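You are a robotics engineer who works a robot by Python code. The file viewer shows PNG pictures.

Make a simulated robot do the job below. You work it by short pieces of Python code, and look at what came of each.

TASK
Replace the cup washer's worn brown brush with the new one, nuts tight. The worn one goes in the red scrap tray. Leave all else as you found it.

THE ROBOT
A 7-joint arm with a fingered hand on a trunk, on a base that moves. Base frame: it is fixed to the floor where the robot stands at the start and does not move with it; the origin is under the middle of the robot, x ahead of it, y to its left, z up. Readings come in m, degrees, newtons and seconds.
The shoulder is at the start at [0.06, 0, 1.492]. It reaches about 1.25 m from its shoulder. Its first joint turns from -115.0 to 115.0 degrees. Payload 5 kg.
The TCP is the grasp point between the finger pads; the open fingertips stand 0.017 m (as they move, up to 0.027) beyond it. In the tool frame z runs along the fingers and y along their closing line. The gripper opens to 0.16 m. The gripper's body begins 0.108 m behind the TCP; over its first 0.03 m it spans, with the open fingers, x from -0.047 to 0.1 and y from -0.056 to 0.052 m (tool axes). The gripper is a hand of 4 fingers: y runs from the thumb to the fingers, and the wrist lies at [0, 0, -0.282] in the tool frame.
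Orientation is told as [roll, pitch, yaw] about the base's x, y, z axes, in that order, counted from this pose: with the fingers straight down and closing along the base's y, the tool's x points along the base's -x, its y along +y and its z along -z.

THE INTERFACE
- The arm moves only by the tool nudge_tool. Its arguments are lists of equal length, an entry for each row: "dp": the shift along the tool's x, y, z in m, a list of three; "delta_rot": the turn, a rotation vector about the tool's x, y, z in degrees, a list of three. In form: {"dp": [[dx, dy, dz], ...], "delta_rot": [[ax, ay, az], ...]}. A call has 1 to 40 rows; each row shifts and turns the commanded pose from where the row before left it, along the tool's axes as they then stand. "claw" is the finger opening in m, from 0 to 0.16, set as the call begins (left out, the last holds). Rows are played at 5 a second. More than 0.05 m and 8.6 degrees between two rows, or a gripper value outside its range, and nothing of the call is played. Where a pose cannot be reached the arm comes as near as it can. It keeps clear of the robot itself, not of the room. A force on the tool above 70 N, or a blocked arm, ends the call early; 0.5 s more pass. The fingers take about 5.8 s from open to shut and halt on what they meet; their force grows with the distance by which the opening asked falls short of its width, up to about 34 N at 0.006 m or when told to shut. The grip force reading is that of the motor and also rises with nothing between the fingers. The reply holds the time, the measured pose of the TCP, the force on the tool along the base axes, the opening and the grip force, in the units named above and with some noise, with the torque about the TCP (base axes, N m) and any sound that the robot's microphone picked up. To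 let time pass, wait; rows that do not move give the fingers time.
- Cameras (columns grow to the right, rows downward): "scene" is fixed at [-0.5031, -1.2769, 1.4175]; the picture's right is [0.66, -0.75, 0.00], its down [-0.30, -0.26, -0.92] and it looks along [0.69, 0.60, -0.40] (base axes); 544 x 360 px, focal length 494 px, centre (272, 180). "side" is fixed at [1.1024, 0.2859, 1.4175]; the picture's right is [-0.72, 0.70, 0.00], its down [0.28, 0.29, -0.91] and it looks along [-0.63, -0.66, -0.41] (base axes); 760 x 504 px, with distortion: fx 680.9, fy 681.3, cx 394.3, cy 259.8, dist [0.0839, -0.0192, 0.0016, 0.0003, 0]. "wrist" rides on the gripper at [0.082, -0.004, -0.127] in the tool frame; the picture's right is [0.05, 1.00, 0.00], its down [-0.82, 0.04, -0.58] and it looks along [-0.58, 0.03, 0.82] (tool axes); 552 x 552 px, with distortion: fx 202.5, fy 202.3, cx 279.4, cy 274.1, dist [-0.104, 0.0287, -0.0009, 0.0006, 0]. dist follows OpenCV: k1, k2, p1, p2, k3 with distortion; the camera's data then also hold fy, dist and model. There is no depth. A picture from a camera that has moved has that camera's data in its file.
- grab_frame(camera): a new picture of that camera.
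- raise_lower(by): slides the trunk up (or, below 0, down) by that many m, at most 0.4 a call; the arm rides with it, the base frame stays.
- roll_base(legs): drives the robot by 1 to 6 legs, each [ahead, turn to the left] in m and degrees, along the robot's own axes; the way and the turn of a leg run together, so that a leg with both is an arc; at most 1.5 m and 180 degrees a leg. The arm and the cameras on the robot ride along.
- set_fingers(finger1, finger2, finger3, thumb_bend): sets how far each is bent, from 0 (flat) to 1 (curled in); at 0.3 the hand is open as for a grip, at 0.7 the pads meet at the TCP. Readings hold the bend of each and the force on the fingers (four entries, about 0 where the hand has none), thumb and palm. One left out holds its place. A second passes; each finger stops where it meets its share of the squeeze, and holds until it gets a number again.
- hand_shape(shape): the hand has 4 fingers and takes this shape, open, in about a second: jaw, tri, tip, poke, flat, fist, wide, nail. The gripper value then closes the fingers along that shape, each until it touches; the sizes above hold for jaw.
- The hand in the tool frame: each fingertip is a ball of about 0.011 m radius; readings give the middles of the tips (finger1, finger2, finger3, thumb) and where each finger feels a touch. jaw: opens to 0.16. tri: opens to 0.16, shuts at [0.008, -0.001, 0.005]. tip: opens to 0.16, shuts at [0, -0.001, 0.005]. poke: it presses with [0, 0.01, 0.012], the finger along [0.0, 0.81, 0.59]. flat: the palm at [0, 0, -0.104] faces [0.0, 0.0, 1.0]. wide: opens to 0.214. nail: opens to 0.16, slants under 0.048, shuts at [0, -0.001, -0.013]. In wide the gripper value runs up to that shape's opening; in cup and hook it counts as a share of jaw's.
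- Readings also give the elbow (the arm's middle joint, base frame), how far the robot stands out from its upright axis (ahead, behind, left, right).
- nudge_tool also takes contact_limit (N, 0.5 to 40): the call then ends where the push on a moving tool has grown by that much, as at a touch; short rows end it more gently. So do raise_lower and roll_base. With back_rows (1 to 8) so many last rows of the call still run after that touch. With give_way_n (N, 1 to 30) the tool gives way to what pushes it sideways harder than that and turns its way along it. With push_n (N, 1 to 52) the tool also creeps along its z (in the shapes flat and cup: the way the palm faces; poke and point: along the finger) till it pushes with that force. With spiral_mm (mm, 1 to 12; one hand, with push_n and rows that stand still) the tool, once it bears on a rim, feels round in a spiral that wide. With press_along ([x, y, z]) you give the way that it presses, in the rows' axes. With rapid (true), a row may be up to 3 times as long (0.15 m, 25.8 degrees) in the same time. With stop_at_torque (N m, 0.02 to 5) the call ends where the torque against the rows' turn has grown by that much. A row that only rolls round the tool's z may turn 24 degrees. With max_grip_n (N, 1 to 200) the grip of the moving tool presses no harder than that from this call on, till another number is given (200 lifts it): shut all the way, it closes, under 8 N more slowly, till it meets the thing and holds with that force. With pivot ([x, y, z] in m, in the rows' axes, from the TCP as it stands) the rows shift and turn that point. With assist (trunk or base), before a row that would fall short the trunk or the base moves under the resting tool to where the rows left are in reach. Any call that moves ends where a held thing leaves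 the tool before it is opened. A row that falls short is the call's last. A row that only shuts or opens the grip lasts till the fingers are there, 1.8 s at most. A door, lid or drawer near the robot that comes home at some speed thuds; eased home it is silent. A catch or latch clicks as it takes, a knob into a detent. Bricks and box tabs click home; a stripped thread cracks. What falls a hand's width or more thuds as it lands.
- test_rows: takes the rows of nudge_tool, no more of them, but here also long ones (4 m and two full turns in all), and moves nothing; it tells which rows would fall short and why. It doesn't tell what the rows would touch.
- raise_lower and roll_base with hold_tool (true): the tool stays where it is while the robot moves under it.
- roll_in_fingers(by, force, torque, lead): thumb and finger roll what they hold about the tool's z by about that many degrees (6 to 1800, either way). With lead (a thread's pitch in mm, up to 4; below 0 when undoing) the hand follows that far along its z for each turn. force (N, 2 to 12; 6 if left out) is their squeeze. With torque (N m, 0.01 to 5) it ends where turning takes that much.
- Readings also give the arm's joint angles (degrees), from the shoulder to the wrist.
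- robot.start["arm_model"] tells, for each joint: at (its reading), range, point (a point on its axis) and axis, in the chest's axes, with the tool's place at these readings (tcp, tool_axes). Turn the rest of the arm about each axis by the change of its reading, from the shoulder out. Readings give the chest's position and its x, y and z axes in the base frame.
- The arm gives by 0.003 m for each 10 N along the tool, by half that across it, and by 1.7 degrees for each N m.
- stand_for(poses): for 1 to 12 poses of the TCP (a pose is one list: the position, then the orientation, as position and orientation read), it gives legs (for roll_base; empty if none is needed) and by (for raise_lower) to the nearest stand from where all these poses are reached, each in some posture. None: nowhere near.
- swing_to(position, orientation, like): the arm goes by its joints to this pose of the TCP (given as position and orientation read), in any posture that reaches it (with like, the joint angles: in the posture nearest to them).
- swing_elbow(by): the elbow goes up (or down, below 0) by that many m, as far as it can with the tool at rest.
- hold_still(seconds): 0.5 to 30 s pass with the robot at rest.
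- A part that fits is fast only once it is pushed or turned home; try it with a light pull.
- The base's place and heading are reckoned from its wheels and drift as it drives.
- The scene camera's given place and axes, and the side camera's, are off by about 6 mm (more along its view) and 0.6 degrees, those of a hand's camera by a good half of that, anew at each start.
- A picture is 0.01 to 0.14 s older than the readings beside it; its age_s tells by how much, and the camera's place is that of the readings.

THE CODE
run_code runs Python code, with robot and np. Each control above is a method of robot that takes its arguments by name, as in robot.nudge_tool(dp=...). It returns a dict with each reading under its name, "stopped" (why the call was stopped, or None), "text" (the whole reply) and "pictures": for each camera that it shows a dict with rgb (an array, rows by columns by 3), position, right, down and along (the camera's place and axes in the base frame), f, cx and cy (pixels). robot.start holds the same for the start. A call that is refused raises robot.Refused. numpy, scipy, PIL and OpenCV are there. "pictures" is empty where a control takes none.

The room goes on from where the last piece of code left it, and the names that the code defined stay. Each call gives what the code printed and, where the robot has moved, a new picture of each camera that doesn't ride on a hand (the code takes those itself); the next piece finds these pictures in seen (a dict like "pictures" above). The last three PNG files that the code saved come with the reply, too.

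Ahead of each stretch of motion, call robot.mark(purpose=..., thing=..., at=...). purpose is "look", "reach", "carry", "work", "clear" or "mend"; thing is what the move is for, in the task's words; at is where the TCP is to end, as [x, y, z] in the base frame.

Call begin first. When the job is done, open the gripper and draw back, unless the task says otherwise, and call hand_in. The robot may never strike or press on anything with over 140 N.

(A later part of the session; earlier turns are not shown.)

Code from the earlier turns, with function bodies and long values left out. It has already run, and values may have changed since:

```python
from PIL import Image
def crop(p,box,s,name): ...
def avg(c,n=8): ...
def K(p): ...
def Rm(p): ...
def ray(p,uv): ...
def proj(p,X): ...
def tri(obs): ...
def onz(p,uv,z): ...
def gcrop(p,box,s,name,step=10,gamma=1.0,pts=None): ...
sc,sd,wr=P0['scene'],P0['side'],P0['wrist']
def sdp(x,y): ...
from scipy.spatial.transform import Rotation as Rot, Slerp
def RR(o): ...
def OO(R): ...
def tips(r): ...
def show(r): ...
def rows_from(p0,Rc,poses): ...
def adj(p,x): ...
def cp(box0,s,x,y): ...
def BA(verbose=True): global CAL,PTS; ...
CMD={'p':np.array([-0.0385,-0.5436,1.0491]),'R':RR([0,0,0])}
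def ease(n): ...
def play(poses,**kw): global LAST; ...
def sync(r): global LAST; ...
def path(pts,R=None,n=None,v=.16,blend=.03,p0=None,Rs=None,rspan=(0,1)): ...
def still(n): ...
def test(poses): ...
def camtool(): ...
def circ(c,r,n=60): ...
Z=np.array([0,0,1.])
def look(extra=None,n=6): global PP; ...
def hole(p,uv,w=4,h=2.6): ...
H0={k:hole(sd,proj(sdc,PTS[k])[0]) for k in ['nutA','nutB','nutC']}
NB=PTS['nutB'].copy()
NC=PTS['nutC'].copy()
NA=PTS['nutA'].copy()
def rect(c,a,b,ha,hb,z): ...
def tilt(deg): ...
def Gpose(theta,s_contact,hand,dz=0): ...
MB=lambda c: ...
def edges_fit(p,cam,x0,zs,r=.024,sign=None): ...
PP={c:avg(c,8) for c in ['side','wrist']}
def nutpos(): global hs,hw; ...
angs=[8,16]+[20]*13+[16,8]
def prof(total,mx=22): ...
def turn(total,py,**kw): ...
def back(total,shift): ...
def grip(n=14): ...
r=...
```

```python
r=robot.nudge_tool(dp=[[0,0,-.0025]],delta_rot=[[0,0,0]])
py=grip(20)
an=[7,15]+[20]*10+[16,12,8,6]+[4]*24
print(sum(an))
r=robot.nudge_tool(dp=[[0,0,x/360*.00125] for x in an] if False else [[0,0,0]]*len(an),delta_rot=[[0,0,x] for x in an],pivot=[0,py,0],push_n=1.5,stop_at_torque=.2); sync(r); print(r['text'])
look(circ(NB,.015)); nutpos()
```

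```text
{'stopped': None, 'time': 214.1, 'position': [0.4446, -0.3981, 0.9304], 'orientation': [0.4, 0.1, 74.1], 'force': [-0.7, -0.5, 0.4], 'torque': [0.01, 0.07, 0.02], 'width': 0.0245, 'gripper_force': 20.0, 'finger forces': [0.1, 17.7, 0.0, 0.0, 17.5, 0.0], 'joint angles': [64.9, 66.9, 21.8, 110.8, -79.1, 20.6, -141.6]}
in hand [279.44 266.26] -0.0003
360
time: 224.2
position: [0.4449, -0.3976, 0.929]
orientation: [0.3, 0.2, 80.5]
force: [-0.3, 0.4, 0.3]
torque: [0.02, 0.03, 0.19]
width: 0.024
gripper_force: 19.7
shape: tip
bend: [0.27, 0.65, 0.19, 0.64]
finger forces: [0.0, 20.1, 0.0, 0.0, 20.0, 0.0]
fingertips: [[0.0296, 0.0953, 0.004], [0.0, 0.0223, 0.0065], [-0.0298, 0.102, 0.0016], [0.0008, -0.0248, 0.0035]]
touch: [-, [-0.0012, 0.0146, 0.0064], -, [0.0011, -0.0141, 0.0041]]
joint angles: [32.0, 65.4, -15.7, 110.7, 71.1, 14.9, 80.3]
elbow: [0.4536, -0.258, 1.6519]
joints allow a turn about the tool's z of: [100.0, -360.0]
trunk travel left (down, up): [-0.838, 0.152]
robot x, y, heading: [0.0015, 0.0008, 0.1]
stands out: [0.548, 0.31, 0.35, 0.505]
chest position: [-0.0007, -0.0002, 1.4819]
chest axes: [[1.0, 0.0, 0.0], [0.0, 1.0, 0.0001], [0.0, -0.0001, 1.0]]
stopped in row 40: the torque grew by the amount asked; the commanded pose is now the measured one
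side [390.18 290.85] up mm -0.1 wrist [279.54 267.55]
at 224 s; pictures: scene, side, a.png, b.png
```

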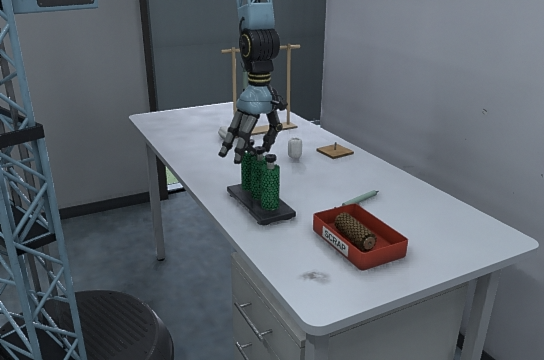

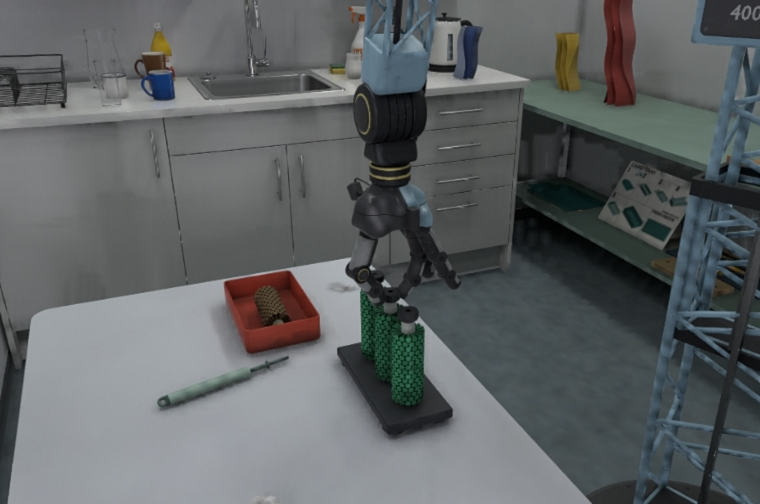

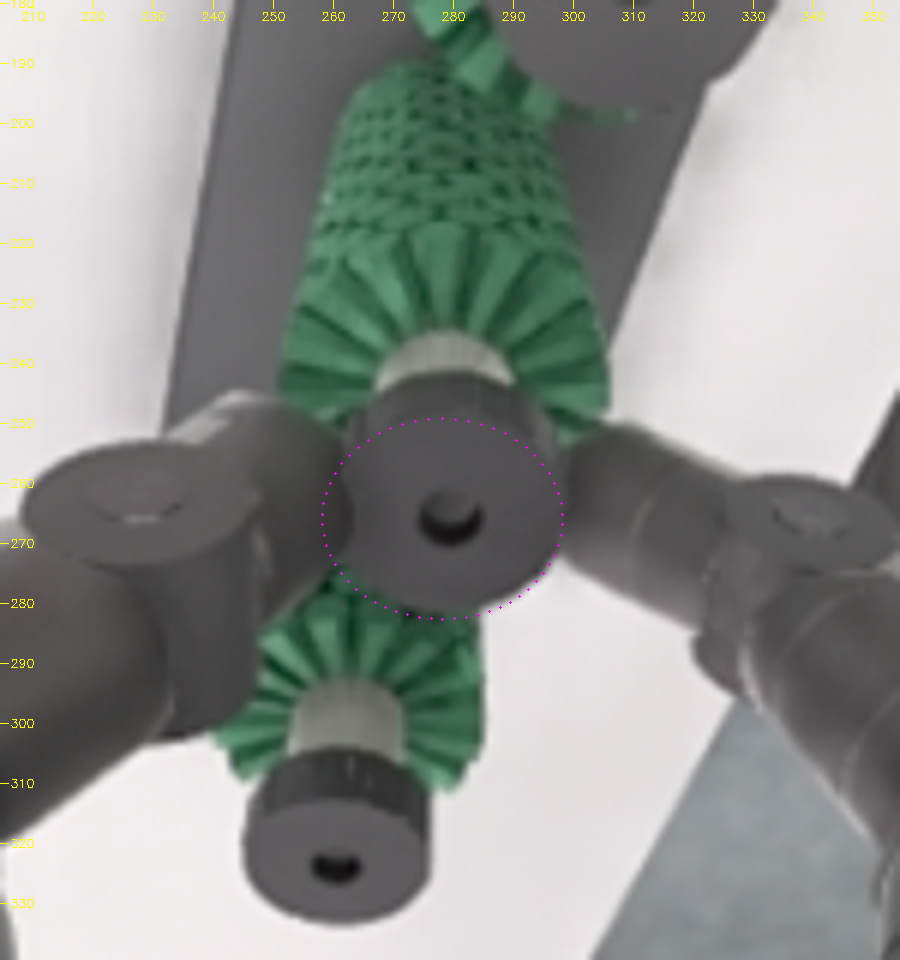

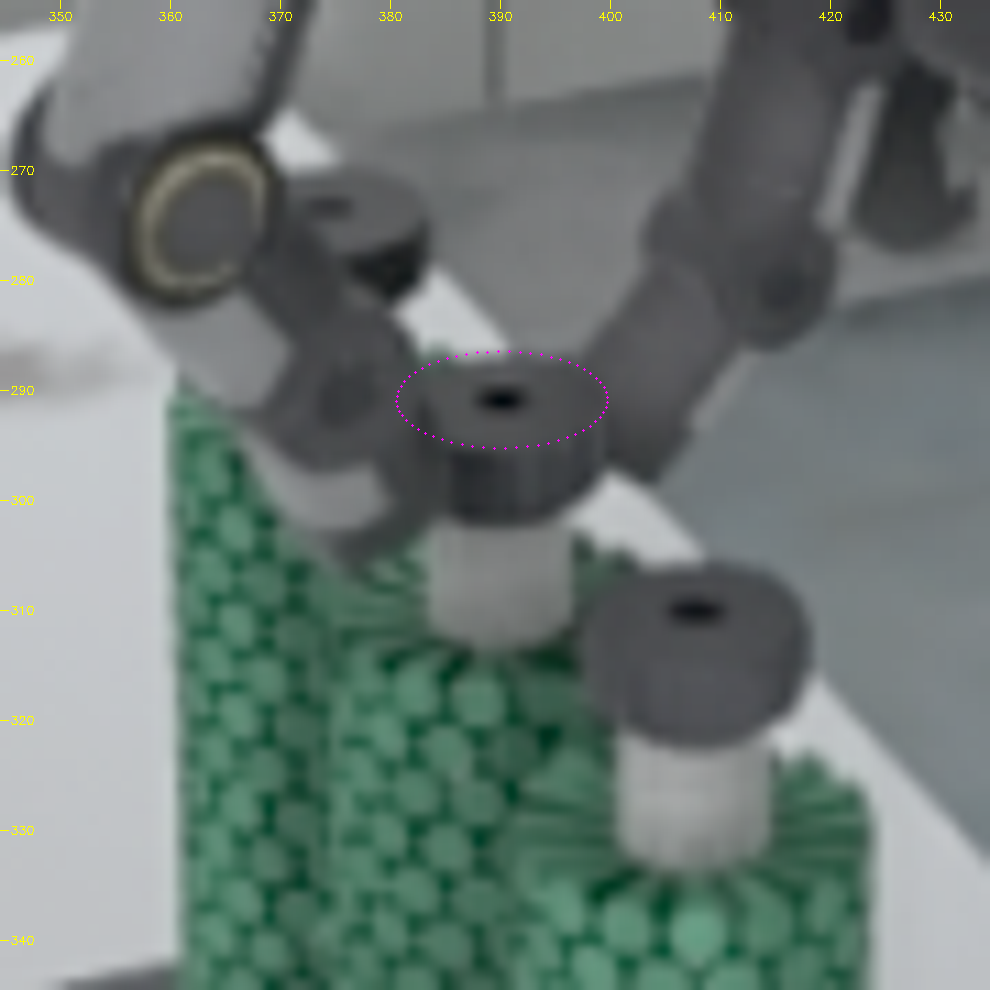

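```python
an=[2]*15
r=robot.nudge_tool(dp=[[0,0,0]]*len(an),delta_rot=[[0,0,x] for x in an],pivot=[0,py,0],stop_at_torque=.15); sync(r); print(r['text'])
look(circ(NB,.015)); nutpos()
s9=avg('side',16)
for k in H0: print(k,(hole(s9,H0[k])-H0[k]).round(2))
```

```text
time: 226.1
position: [0.4451, -0.3977, 0.929]
orientation: [0.4, 0.3, 73.7]
force: [-0.2, 0.8, 0.4]
torque: [0.0, 0.02, 0.24]
width: 0.024
gripper_force: 20.0
shape: tip
bend: [0.27, 0.64, 0.19, 0.64]
finger forces: [0.1, 20.2, 0.0, 0.0, 20.3, 0.1]
fingertips: [[0.0296, 0.0953, 0.004], [0.0, 0.0223, 0.0065], [-0.0298, 0.102, 0.0016], [0.0008, -0.0248, 0.0035]]
touch: [-, [-0.0011, 0.0151, 0.0062], -, [0.001, -0.0143, 0.0045]]
joint angles: [30.5, 65.8, -17.2, 110.7, 72.6, 15.9, 86.5]
elbow: [0.4599, -0.2517, 1.6513]
joints allow a turn about the tool's z of: [90.0, -360.0]
trunk travel left (down, up): [-0.838, 0.152]
robot x, y, heading: [0.0015, 0.0008, 0.1]
stands out: [0.553, 0.31, 0.35, 0.504]
chest position: [-0.0006, -0.0, 1.482]
chest axes: [[1.0, 0.0, -0.0001], [0.0, 1.0, 0.0], [0.0001, 0.0, 1.0]]
stopped in row 5: the torque grew by the amount asked; the commanded pose is now the measured one
side [390.15 290.84] up mm -0.08 wrist [279.94 267.76]
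nutA [-1.45  0.47]
nutB [0.08 0.05]
nutC [-0.03 -0.03]
at 226 s; pictures: scene, side, a.png, b.png
```

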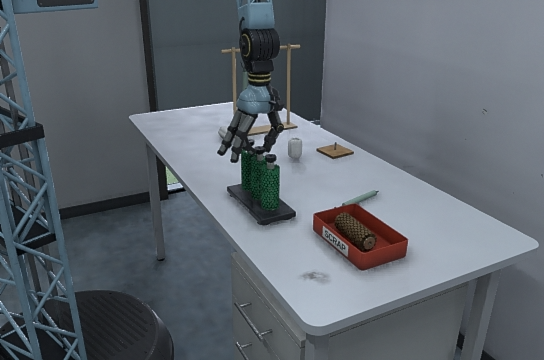

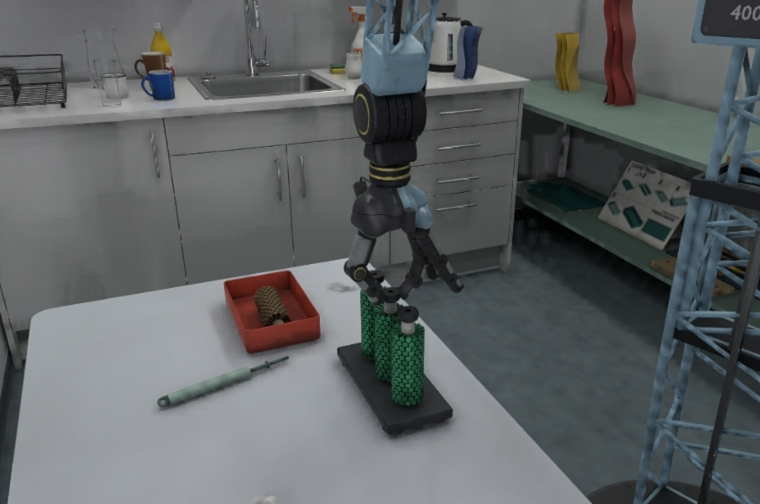

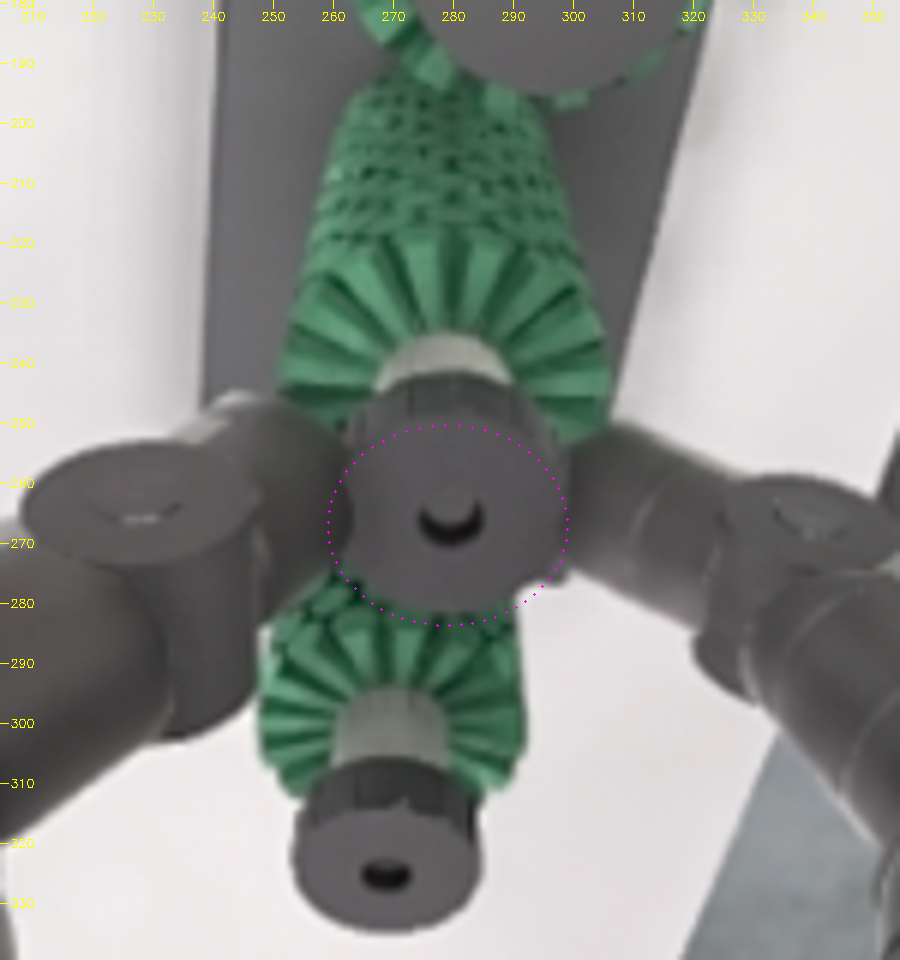

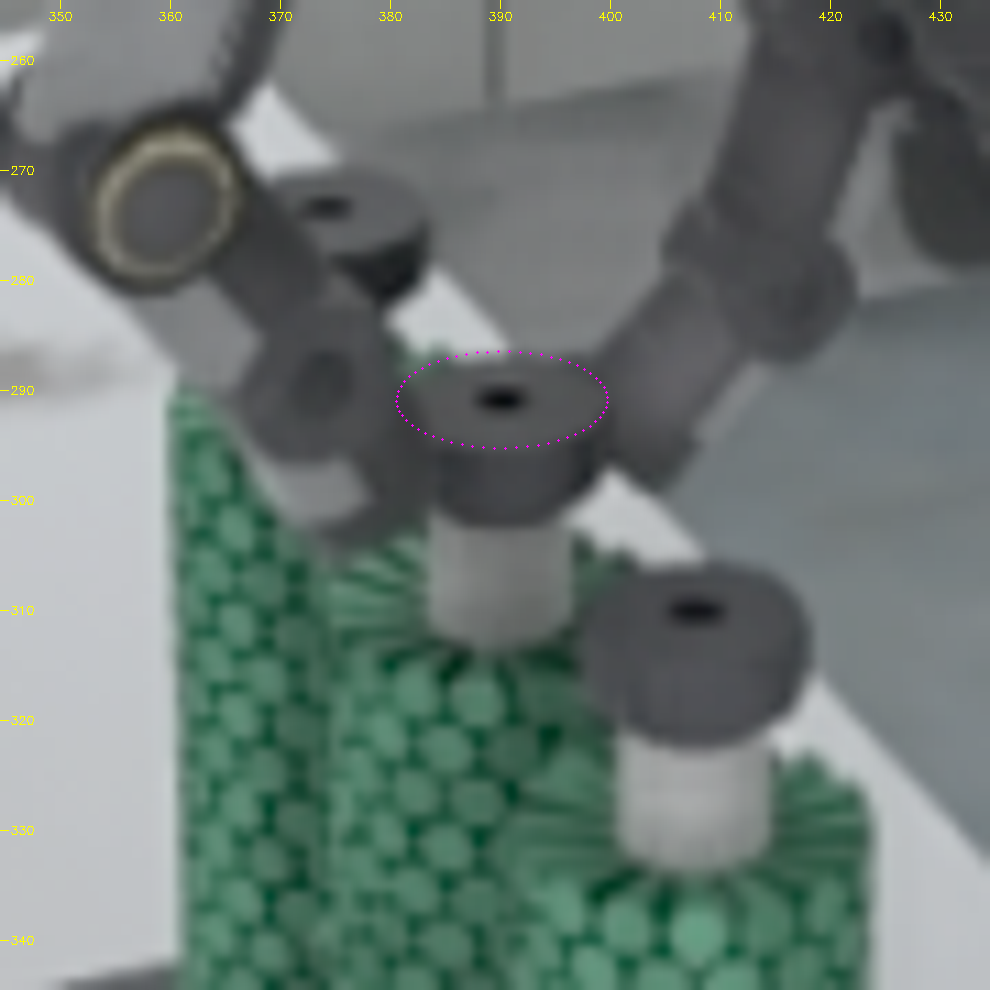

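```python
def check(frm,to,name):
    robot.mark(purpose='clear',thing='nut',at=frm.round(4).tolist())
    r=play(still(1),claw=0.042)
    robot.mark(purpose='reach',thing=name,at=to.round(4).tolist())
    r=play(path([np.r_[CMD['p'][:2]+(to-frm)[:2],0.9305]],RR([0,0,74]),v=.09))
    if r['stopped']: return r
    w=avg('wrist',4); h=hole(w,(279.5,267),8,7); print(h)
    if abs(h[0]-279.9)>3 or abs(h[1]-267.5)>3: print('off centre'); return dict(stopped='off')
    robot.mark(purpose='work',thing=name,at=to.round(4).tolist())
    py=grip(20)
    r=robot.nudge_tool(dp=[[0,0,0]]*11,delta_rot=[[0,0,2]]*11,pivot=[0,py,0],stop_at_torque=.25); sync(r); show(r); print(r.get('sound'))
    return r
r=check(NB,NC,'nut of the far outer brush')
look()
```

```text
{'stopped': None, 'time': 227.8, 'position': [0.4452, -0.3978, 0.9288], 'orientation': [0.4, 0.2, 73.3], 'force': [0.5, 0.0, 0.4], 'torque': [-0.01, 0.04, -0.05], 'width': 0.0418, 'gripper_force': 0.1, 'finger forces': [0.1, 0.0, 0.0, 0.0, 0.1, 0.0], 'joint angles': [30.6, 65.8, -17.1, 110.7, 72.8, 15.9, 86.7]}
{'stopped': None, 'time': 229.2, 'position': [0.4698, -0.3355, 0.9311], 'orientation': [0.1, -0.1, 73.4], 'force': [0.1, -0.5, -0.7], 'torque': [0.05, 0.02, -0.04], 'width': 0.0418, 'gripper_force': 0.0, 'finger forces': [0.0, 0.1, 0.0, 0.0, 0.0, 0.0], 'joint angles': [28.6, 64.0, -11.7, 114.2, 77.4, 10.8, 85.7]}
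[279.8985954  266.37515121]
{'stopped': None, 'time': 230.9, 'position': [0.4698, -0.3337, 0.9304], 'orientation': [0.1, -0.2, 73.4], 'force': [-0.7, 1.1, -0.1], 'torque': [0.0, 0.04, -0.04], 'width': 0.0239, 'gripper_force': 19.9, 'finger forces': [0.0, 18.1, 0.0, 0.0, 16.8, 0.0], 'joint angles': [28.5, 64.1, -11.8, 114.1, 77.3, 11.0, 85.9]}
in hand [279.77 267.16] -0.0001
{'stopped': None, 'time': 233.6, 'position': [0.4708, -0.3356, 0.9302], 'orientation': [0.1, -0.2, 51.4], 'force': [0.4, 3.5, 0.3], 'torque': [0.04, 0.06, 0.05], 'width': 0.0235, 'gripper_force': 19.8, 'finger forces': [0.1, 18.9, 0.0, 0.0, 16.1, 0.0], 'joint angles': [25.7, 64.7, -15.1, 114.1, 81.7, 14.0, 104.9]}
None
at 234 s; pictures: scene, side, a.png, b.png
```

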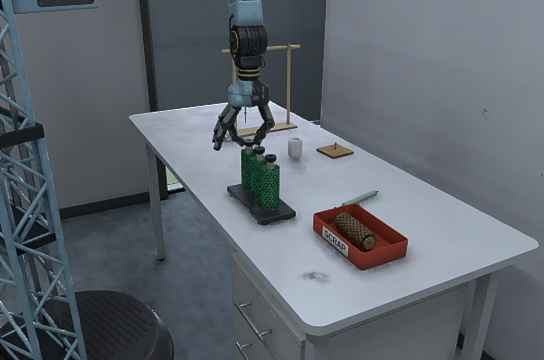

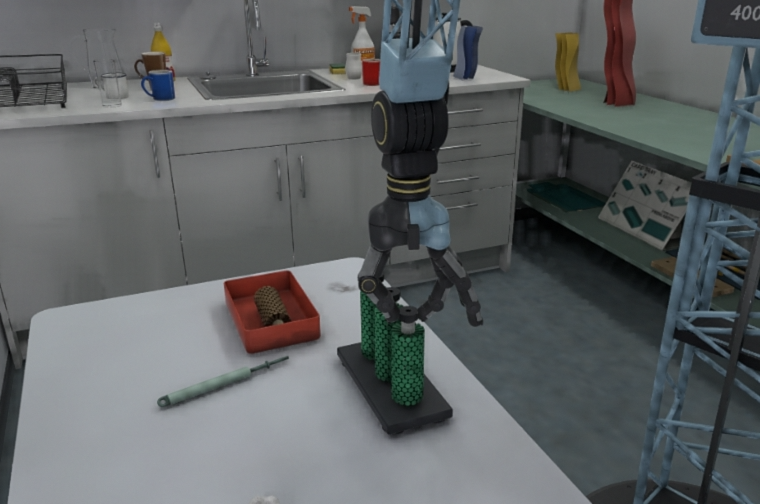

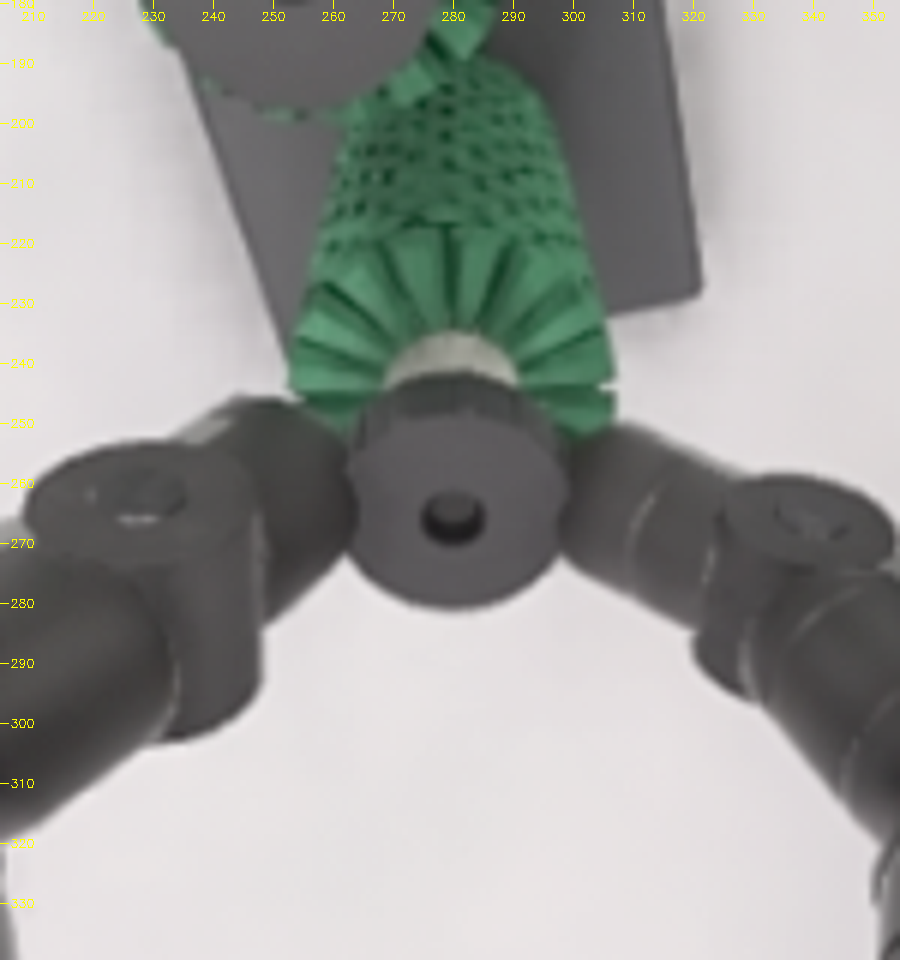

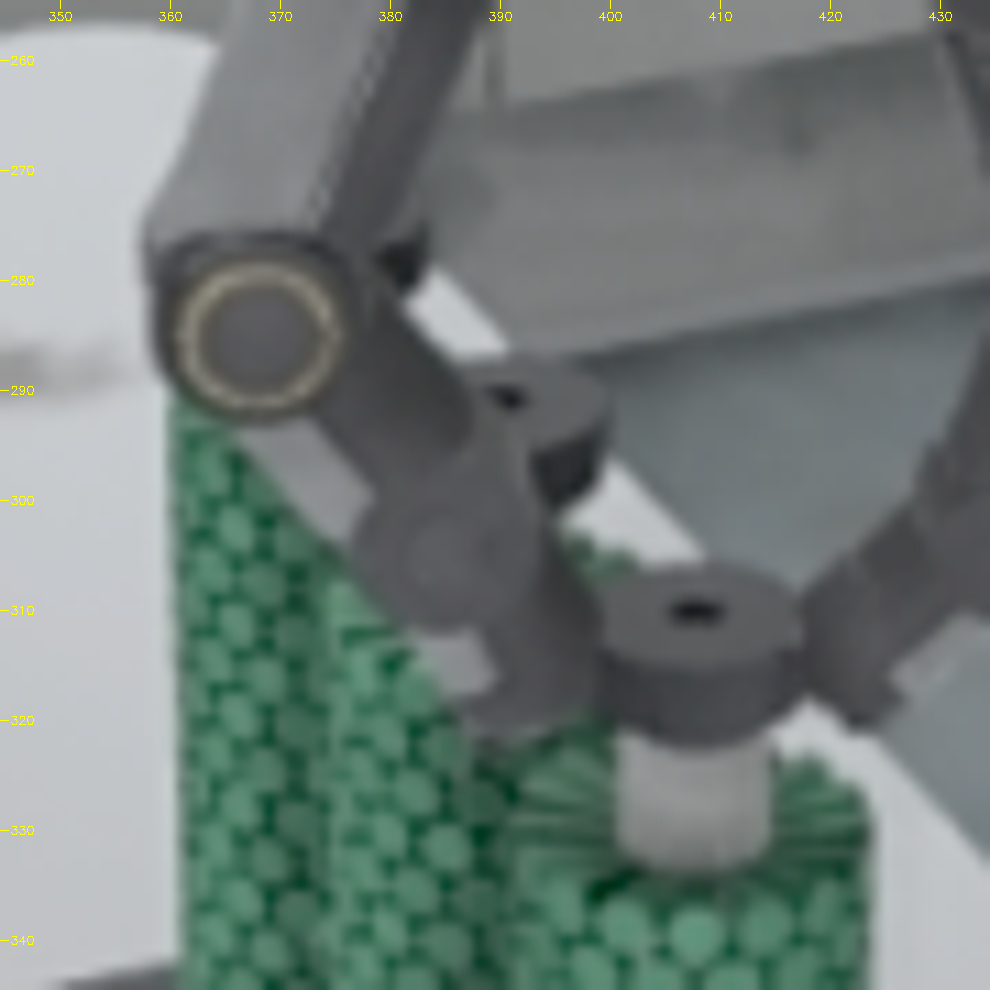

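```python
print(r['text'][r['text'].find('joints allow'):][:70])
r=robot.nudge_tool(dp=[[0,0,0]]*18,delta_rot=[[0,0,3]]*18,pivot=[0,0,0],stop_at_torque=.2); sync(r); print(r['text'])
look(); s9=avg('side',16); print((hole(s9,H0['nutC'])-H0['nutC']).round(2))
```

```text
joints allow a turn about the tool's z of: [70.0, -360.0]
trunk travel
time: 237.7
position: [0.4708, -0.3357, 0.9301]
orientation: [0.4, -0.1, 13.7]
force: [-0.4, -0.2, 0.2]
torque: [0.04, 0.06, 0.18]
width: 0.0235
gripper_force: 20.5
shape: tip
bend: [0.27, 0.64, 0.27, 0.64]
finger forces: [0.0, 18.9, 0.0, 0.1, 17.9, 0.1]
fingertips: [[0.0302, 0.0947, 0.0054], [0.0003, 0.0219, 0.0062], [-0.0297, 0.0956, 0.0035], [0.0004, -0.0237, 0.0035]]
touch: [-, [-0.0001, 0.0146, 0.0049], -, [0.0008, -0.0136, 0.0047]]
joint angles: [21.8, 65.8, -19.5, 114.0, 84.9, 18.1, 141.7]
elbow: [0.4911, -0.1903, 1.6511]
joints allow a turn about the tool's z of: [30.0, -360.0]
trunk travel left (down, up): [-0.838, 0.152]
robot x, y, heading: [0.0015, 0.0008, 0.1]
stands out: [0.582, 0.31, 0.35, 0.416]
chest position: [-0.0005, -0.0, 1.4819]
chest axes: [[1.0, 0.0, -0.0001], [0.0, 1.0, 0.0], [0.0001, 0.0, 1.0]]
stopped in row 14: the torque grew by the amount asked; the commanded pose is now the measured one
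[-0.07  0.02]
at 238 s; pictures: scene, side, a.png, b.png
```

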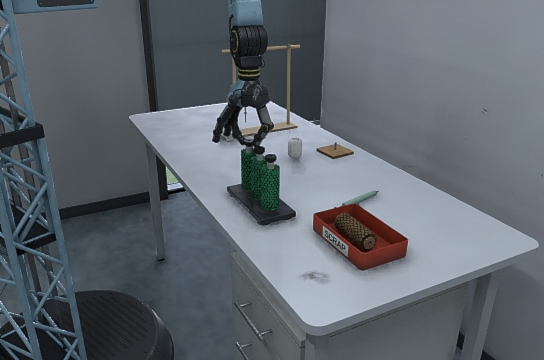

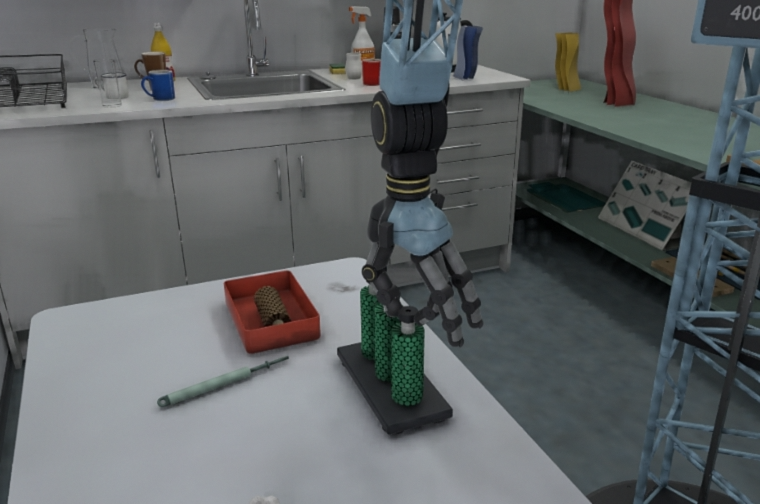

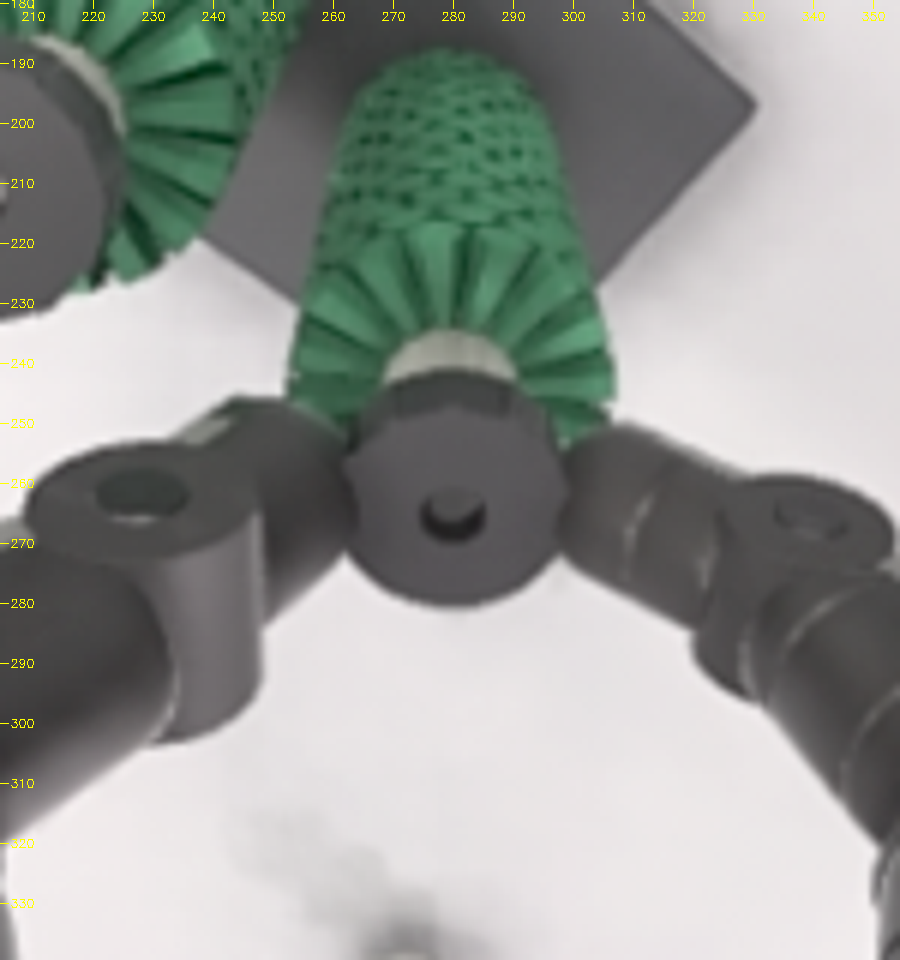

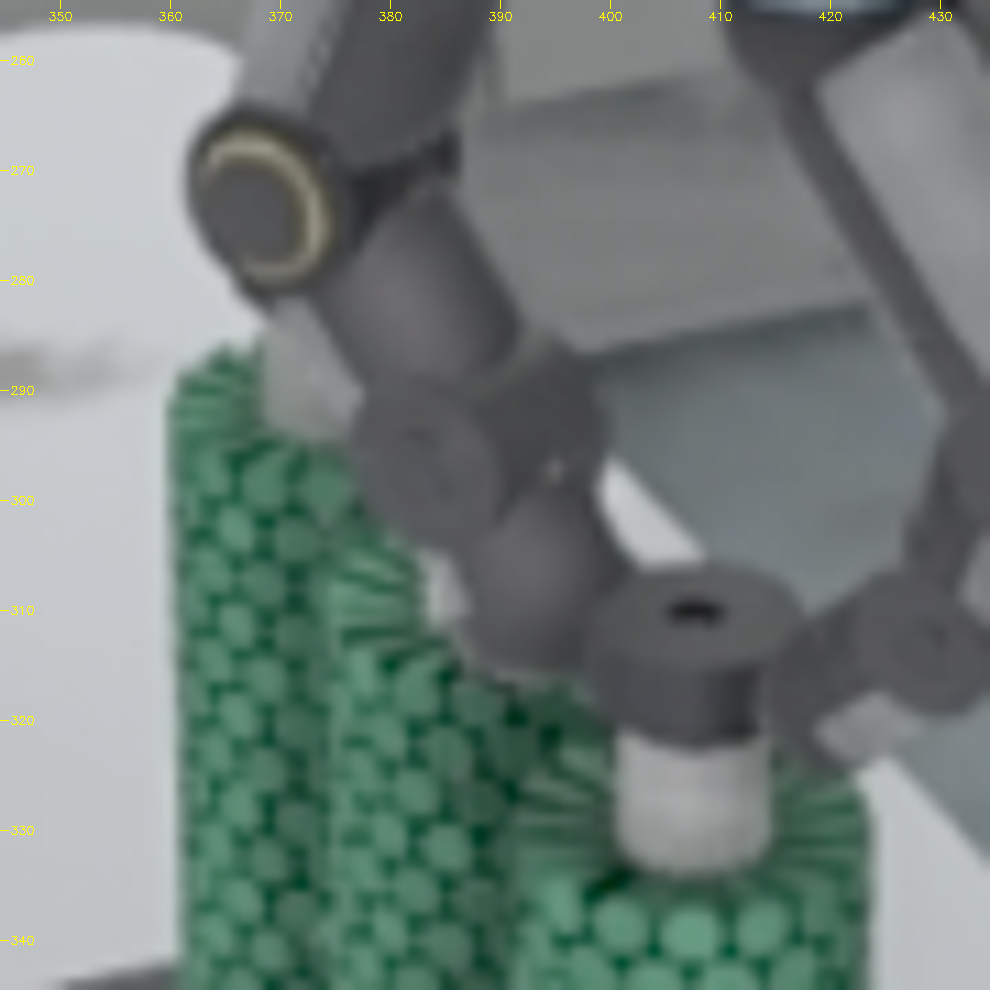

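```python
r=robot.nudge_tool(dp=[[0,0,0]]*7,delta_rot=[[0,0,2]]*7,stop_at_torque=.14); sync(r); show(r); print(r.get('sound'))
if r['stopped']:
    robot.mark(purpose='clear',thing='nut of the far outer brush',at=NC.round(4).tolist())
    r=play(still(1),claw=0.042)
    robot.mark(purpose='reach',thing='nut of the near outer brush',at=NA.round(4).tolist())
    p=CMD['p'].copy(); q=np.r_[p[:2]+(NA-NC)[:2],0.9305]
    RA=RR([0,0,118])
    n=22; t=np.arange(1,n+1)/n; ss=lambda x:(1-np.cos(np.pi*np.clip(x,0,1)))/2
    sl=Slerp([0,1],Rot.from_matrix([CMD['R'],RA]))
    poses=[(p+(q-p)*ss((x-.16)/.66)+Z*.03*(ss(x/.24)-ss((x-.74)/.26)),sl(ss(x)).as_matrix()) for x in t]
    r=play(poses)
look(); print(hole(PP['wrist'],(279.5,267),8,7))
```

```text
{'stopped': 'stopped in row 5: the torque grew by the amount asked; the commanded pose is now the measured one', 'time': 239.8, 'position': [0.4713, -0.3357, 0.93], 'orientation': [0.7, 0.1, 6.0], 'force': [-0.7, 0.9, -0.2], 'torque': [0.02, 0.02, 0.25], 'width': 0.0235, 'gripper_force': 19.4, 'finger forces': [0.0, 19.6, 0.0, 0.0, 19.2, 0.1], 'joint angles': [21.1, 66.1, -20.3, 113.7, 84.0, 19.2, 150.6]}
None
{'stopped': None, 'time': 241.5, 'position': [0.4707, -0.3355, 0.9298], 'orientation': [0.7, 0.0, 5.3], 'force': [0.4, -0.3, -0.8], 'torque': [0.05, 0.0, 0.02], 'width': 0.0415, 'gripper_force': 0.0, 'finger forces': [0.1, 0.0, 0.1, 0.0, 0.0, 0.0], 'joint angles': [21.1, 66.1, -20.4, 113.7, 84.0, 19.2, 151.2]}
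{'stopped': None, 'time': 246.2, 'position': [0.4211, -0.459, 0.9308], 'orientation': [-0.3, -0.2, 117.5], 'force': [0.5, 0.1, -0.1], 'torque': [-0.02, -0.02, 0.01], 'width': 0.0416, 'gripper_force': 0.0, 'finger forces': [0.0, 0.0, 0.1, 0.0, 0.0, 0.0], 'joint angles': [44.2, 64.8, -9.1, 106.6, 43.9, 12.3, 61.2]}
[281.17564247 266.66624219]
at 246 s; pictures: scene, side, a.png, b.png
```

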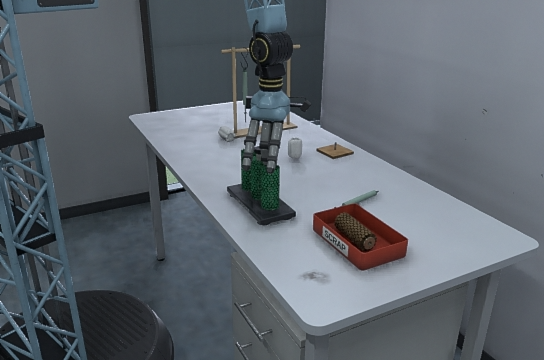

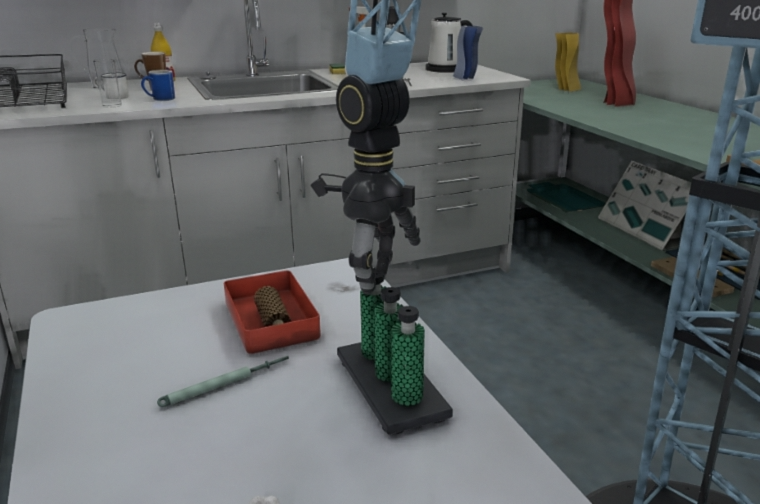

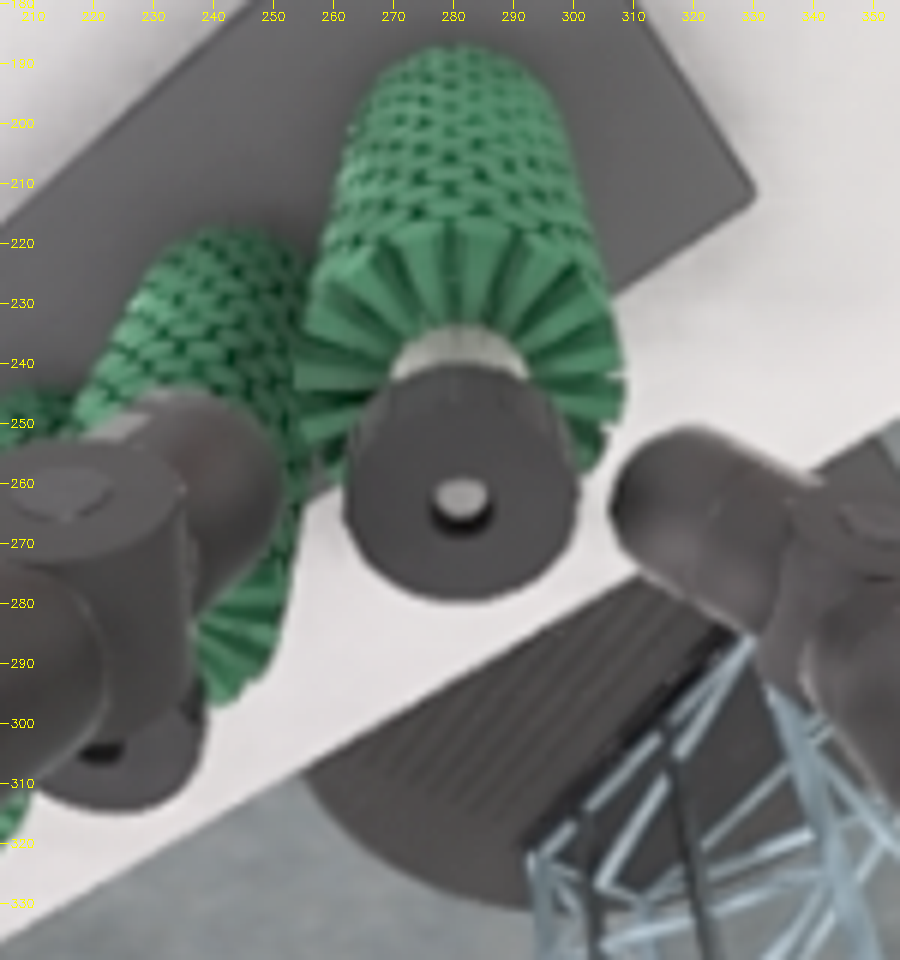

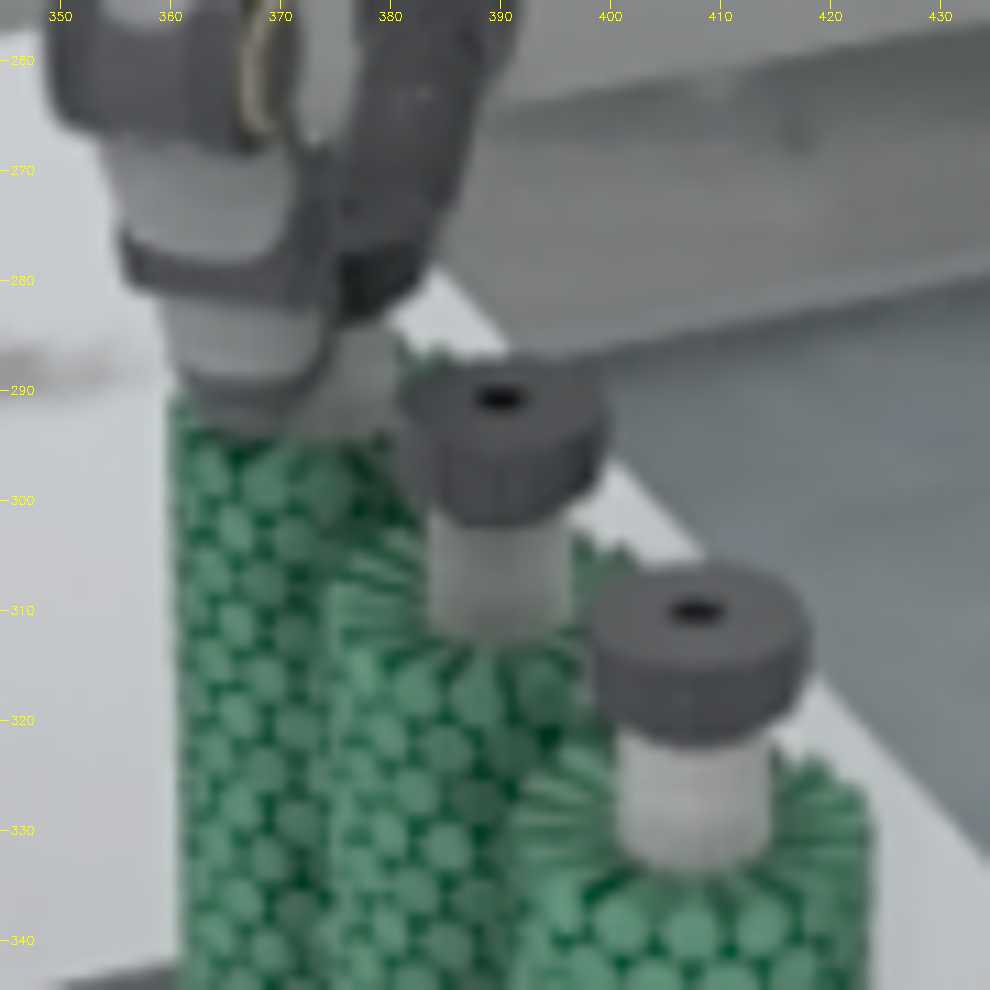

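```python
robot.mark(purpose='work',thing='nut of the near outer brush',at=NA.round(4).tolist())
r=robot.nudge_tool(dp=[[.0007,.001,.0005]]+[[0,0,0]]*4,delta_rot=[[0,0,0]]*5,claw=0.0,max_grip_n=20); show(r)
r=robot.nudge_tool(dp=[[0,0,0]]*36,delta_rot=[[0,0,2.6]]*36,stop_at_torque=.3); sync(r); show(r); print(r.get('sound'))
look()
```

```text
{'stopped': None, 'time': 248.4, 'position': [0.4195, -0.4605, 0.9311], 'orientation': [-0.3, -0.2, 117.4], 'force': [-1.3, 0.9, 0.5], 'torque': [-0.03, 0.07, -0.03], 'width': 0.0255, 'gripper_force': 19.8, 'finger forces': [0.1, 17.5, 0.1, 0.0, 17.4, 0.1], 'joint angles': [44.3, 64.9, -9.1, 106.5, 43.9, 12.3, 61.2]}
{'stopped': 'stopped in row 29: the torque grew by the amount asked; the commanded pose is now the measured one', 'time': 256.6, 'position': [0.4209, -0.4618, 0.9309], 'orientation': [0.3, 0.2, 44.2], 'force': [-0.9, 1.0, -0.2], 'torque': [0.03, -0.01, 0.24], 'width': 0.0253, 'gripper_force': 20.3, 'finger forces': [0.1, 18.6, 0.1, 0.0, 17.3, 0.1], 'joint angles': [33.3, 67.7, -22.1, 106.2, 69.4, 21.6, 115.7]}
None
at 257 s; pictures: scene, side, a.png, b.png
```

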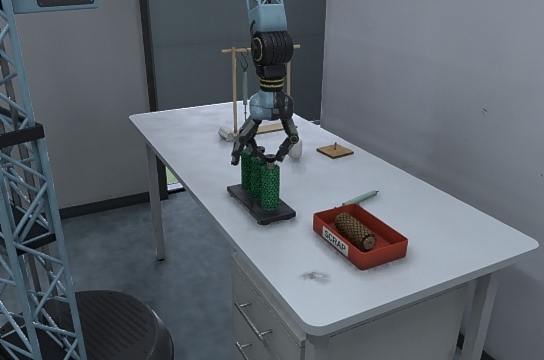

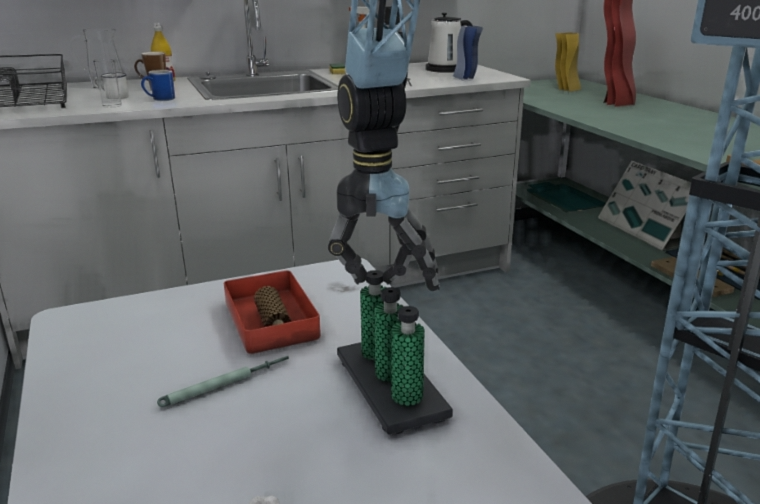

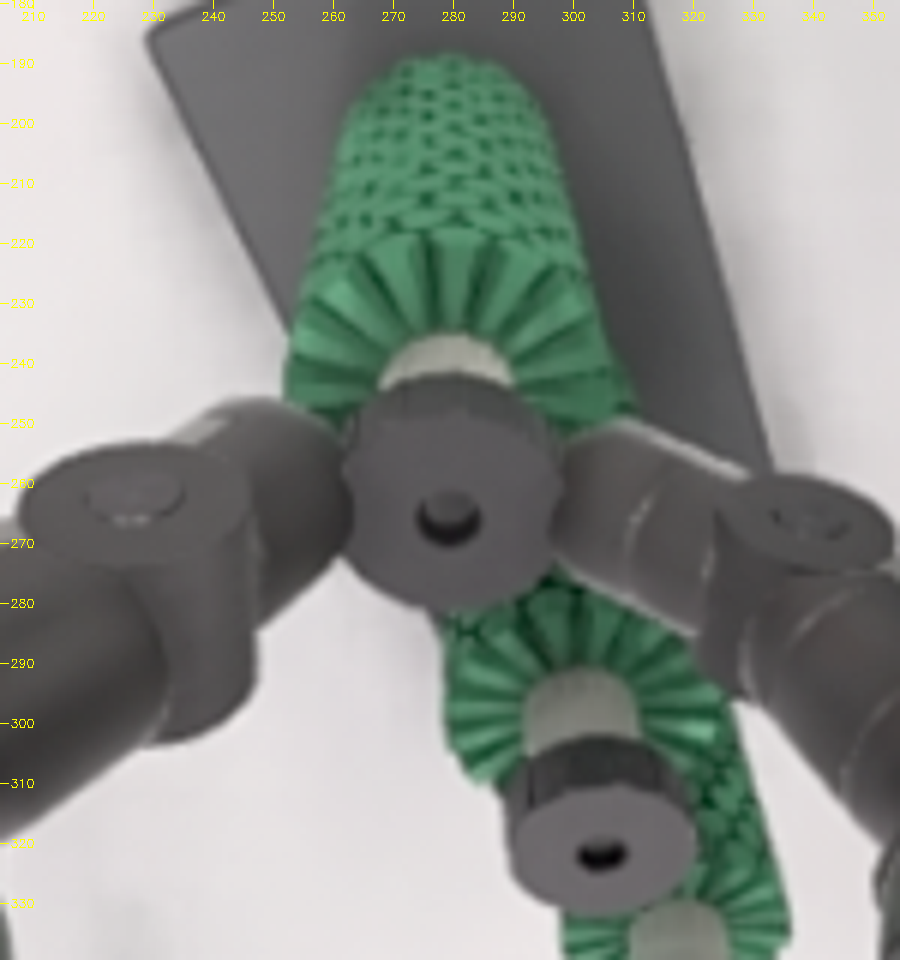

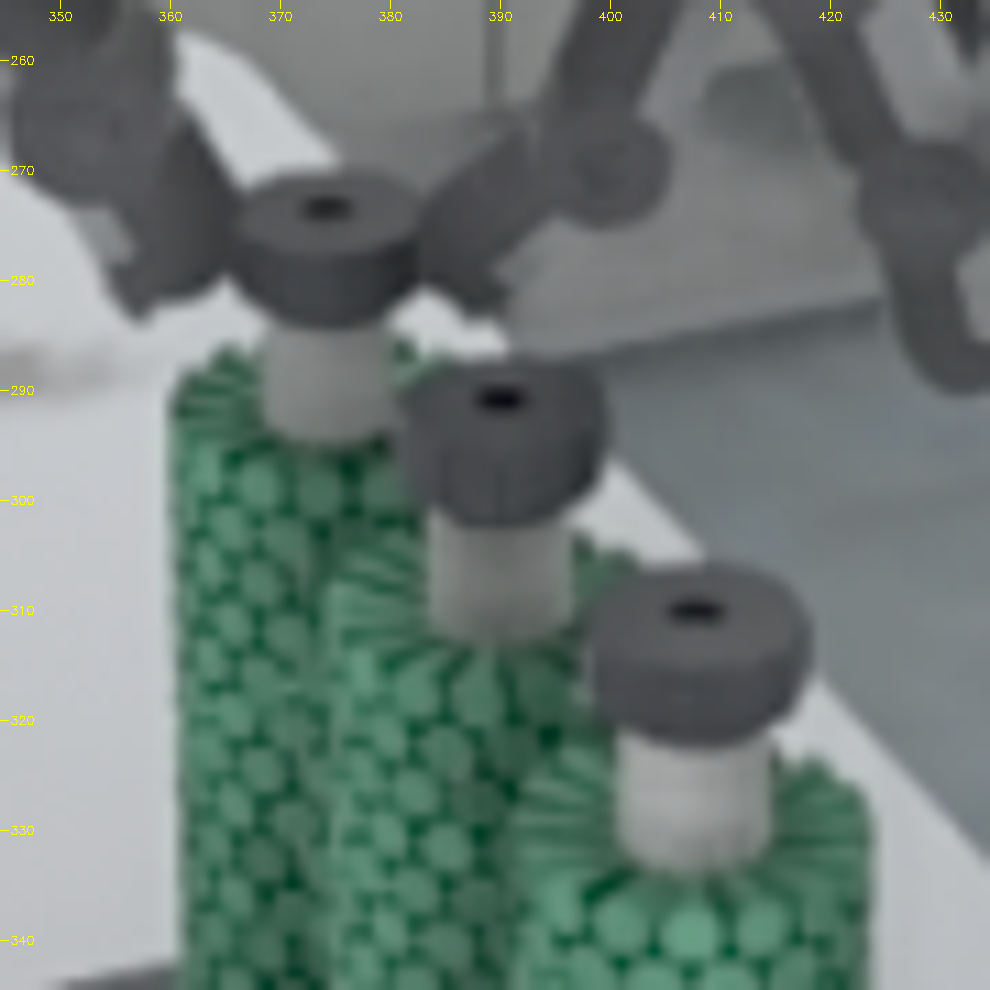

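```python
end=np.array([0.30,-0.50,1.10])
robot.mark(purpose='clear',thing='cup washer',at=end.tolist())
r=play(still(1),claw=0.042)
r=play(path([CMD['p']+Z*.09,end],blend=.05,n=10),claw=0.10,max_grip_n=200)
F={c:avg(c,10) for c in ['scene','side','wrist']}
for k in H0: print(k,(hole(F['side'],H0[k])-H0[k]).round(2))
def pair(p,q,box,s,name):
    A=np.hstack([p['rgb'][box[1]:box[3],box[0]:box[2]],q['rgb'][box[1]:box[3],box[0]:box[2]]])
    Image.fromarray(A).resize((A.shape[1]*s,A.shape[0]*s),Image.BICUBIC).save(name)
pair(sc,F['scene'],(205,35,420,290),3,'a.png'); pair(sd,F['side'],(145,255,465,504),2,'b.png')
gcrop(F['side'],(325,255,465,445),6,'c.png',gamma=.7)
```

```text
{'stopped': None, 'time': 258.2, 'position': [0.421, -0.4619, 0.9309], 'orientation': [0.3, 0.1, 43.6], 'force': [0.0, 0.1, -0.2], 'torque': [0.02, -0.02, 0.03], 'width': 0.0433, 'gripper_force': 0.1, 'finger forces': [0.1, 0.0, 0.1, 0.0, 0.0, 0.1], 'joint angles': [33.3, 67.7, -22.1, 106.2, 69.5, 21.7, 115.9]}
{'stopped': None, 'time': 261.3, 'position': [0.2989, -0.501, 1.0971], 'orientation': [0.3, 0.1, 43.7], 'force': [0.1, 1.2, -0.7], 'torque': [0.01, -0.03, 0.01], 'width': 0.0971, 'gripper_force': 0.0, 'finger forces': [0.0, 0.1, 0.0, 0.1, 0.1, 0.0], 'joint angles': [36.9, 50.8, -33.2, 118.6, 59.5, 29.2, 110.8]}
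nutA [-0.    0.02]
nutB [0.   0.01]
nutC [0.03 0.07]
at 261 s; pictures: scene, side, a.png, b.png, c.png
```

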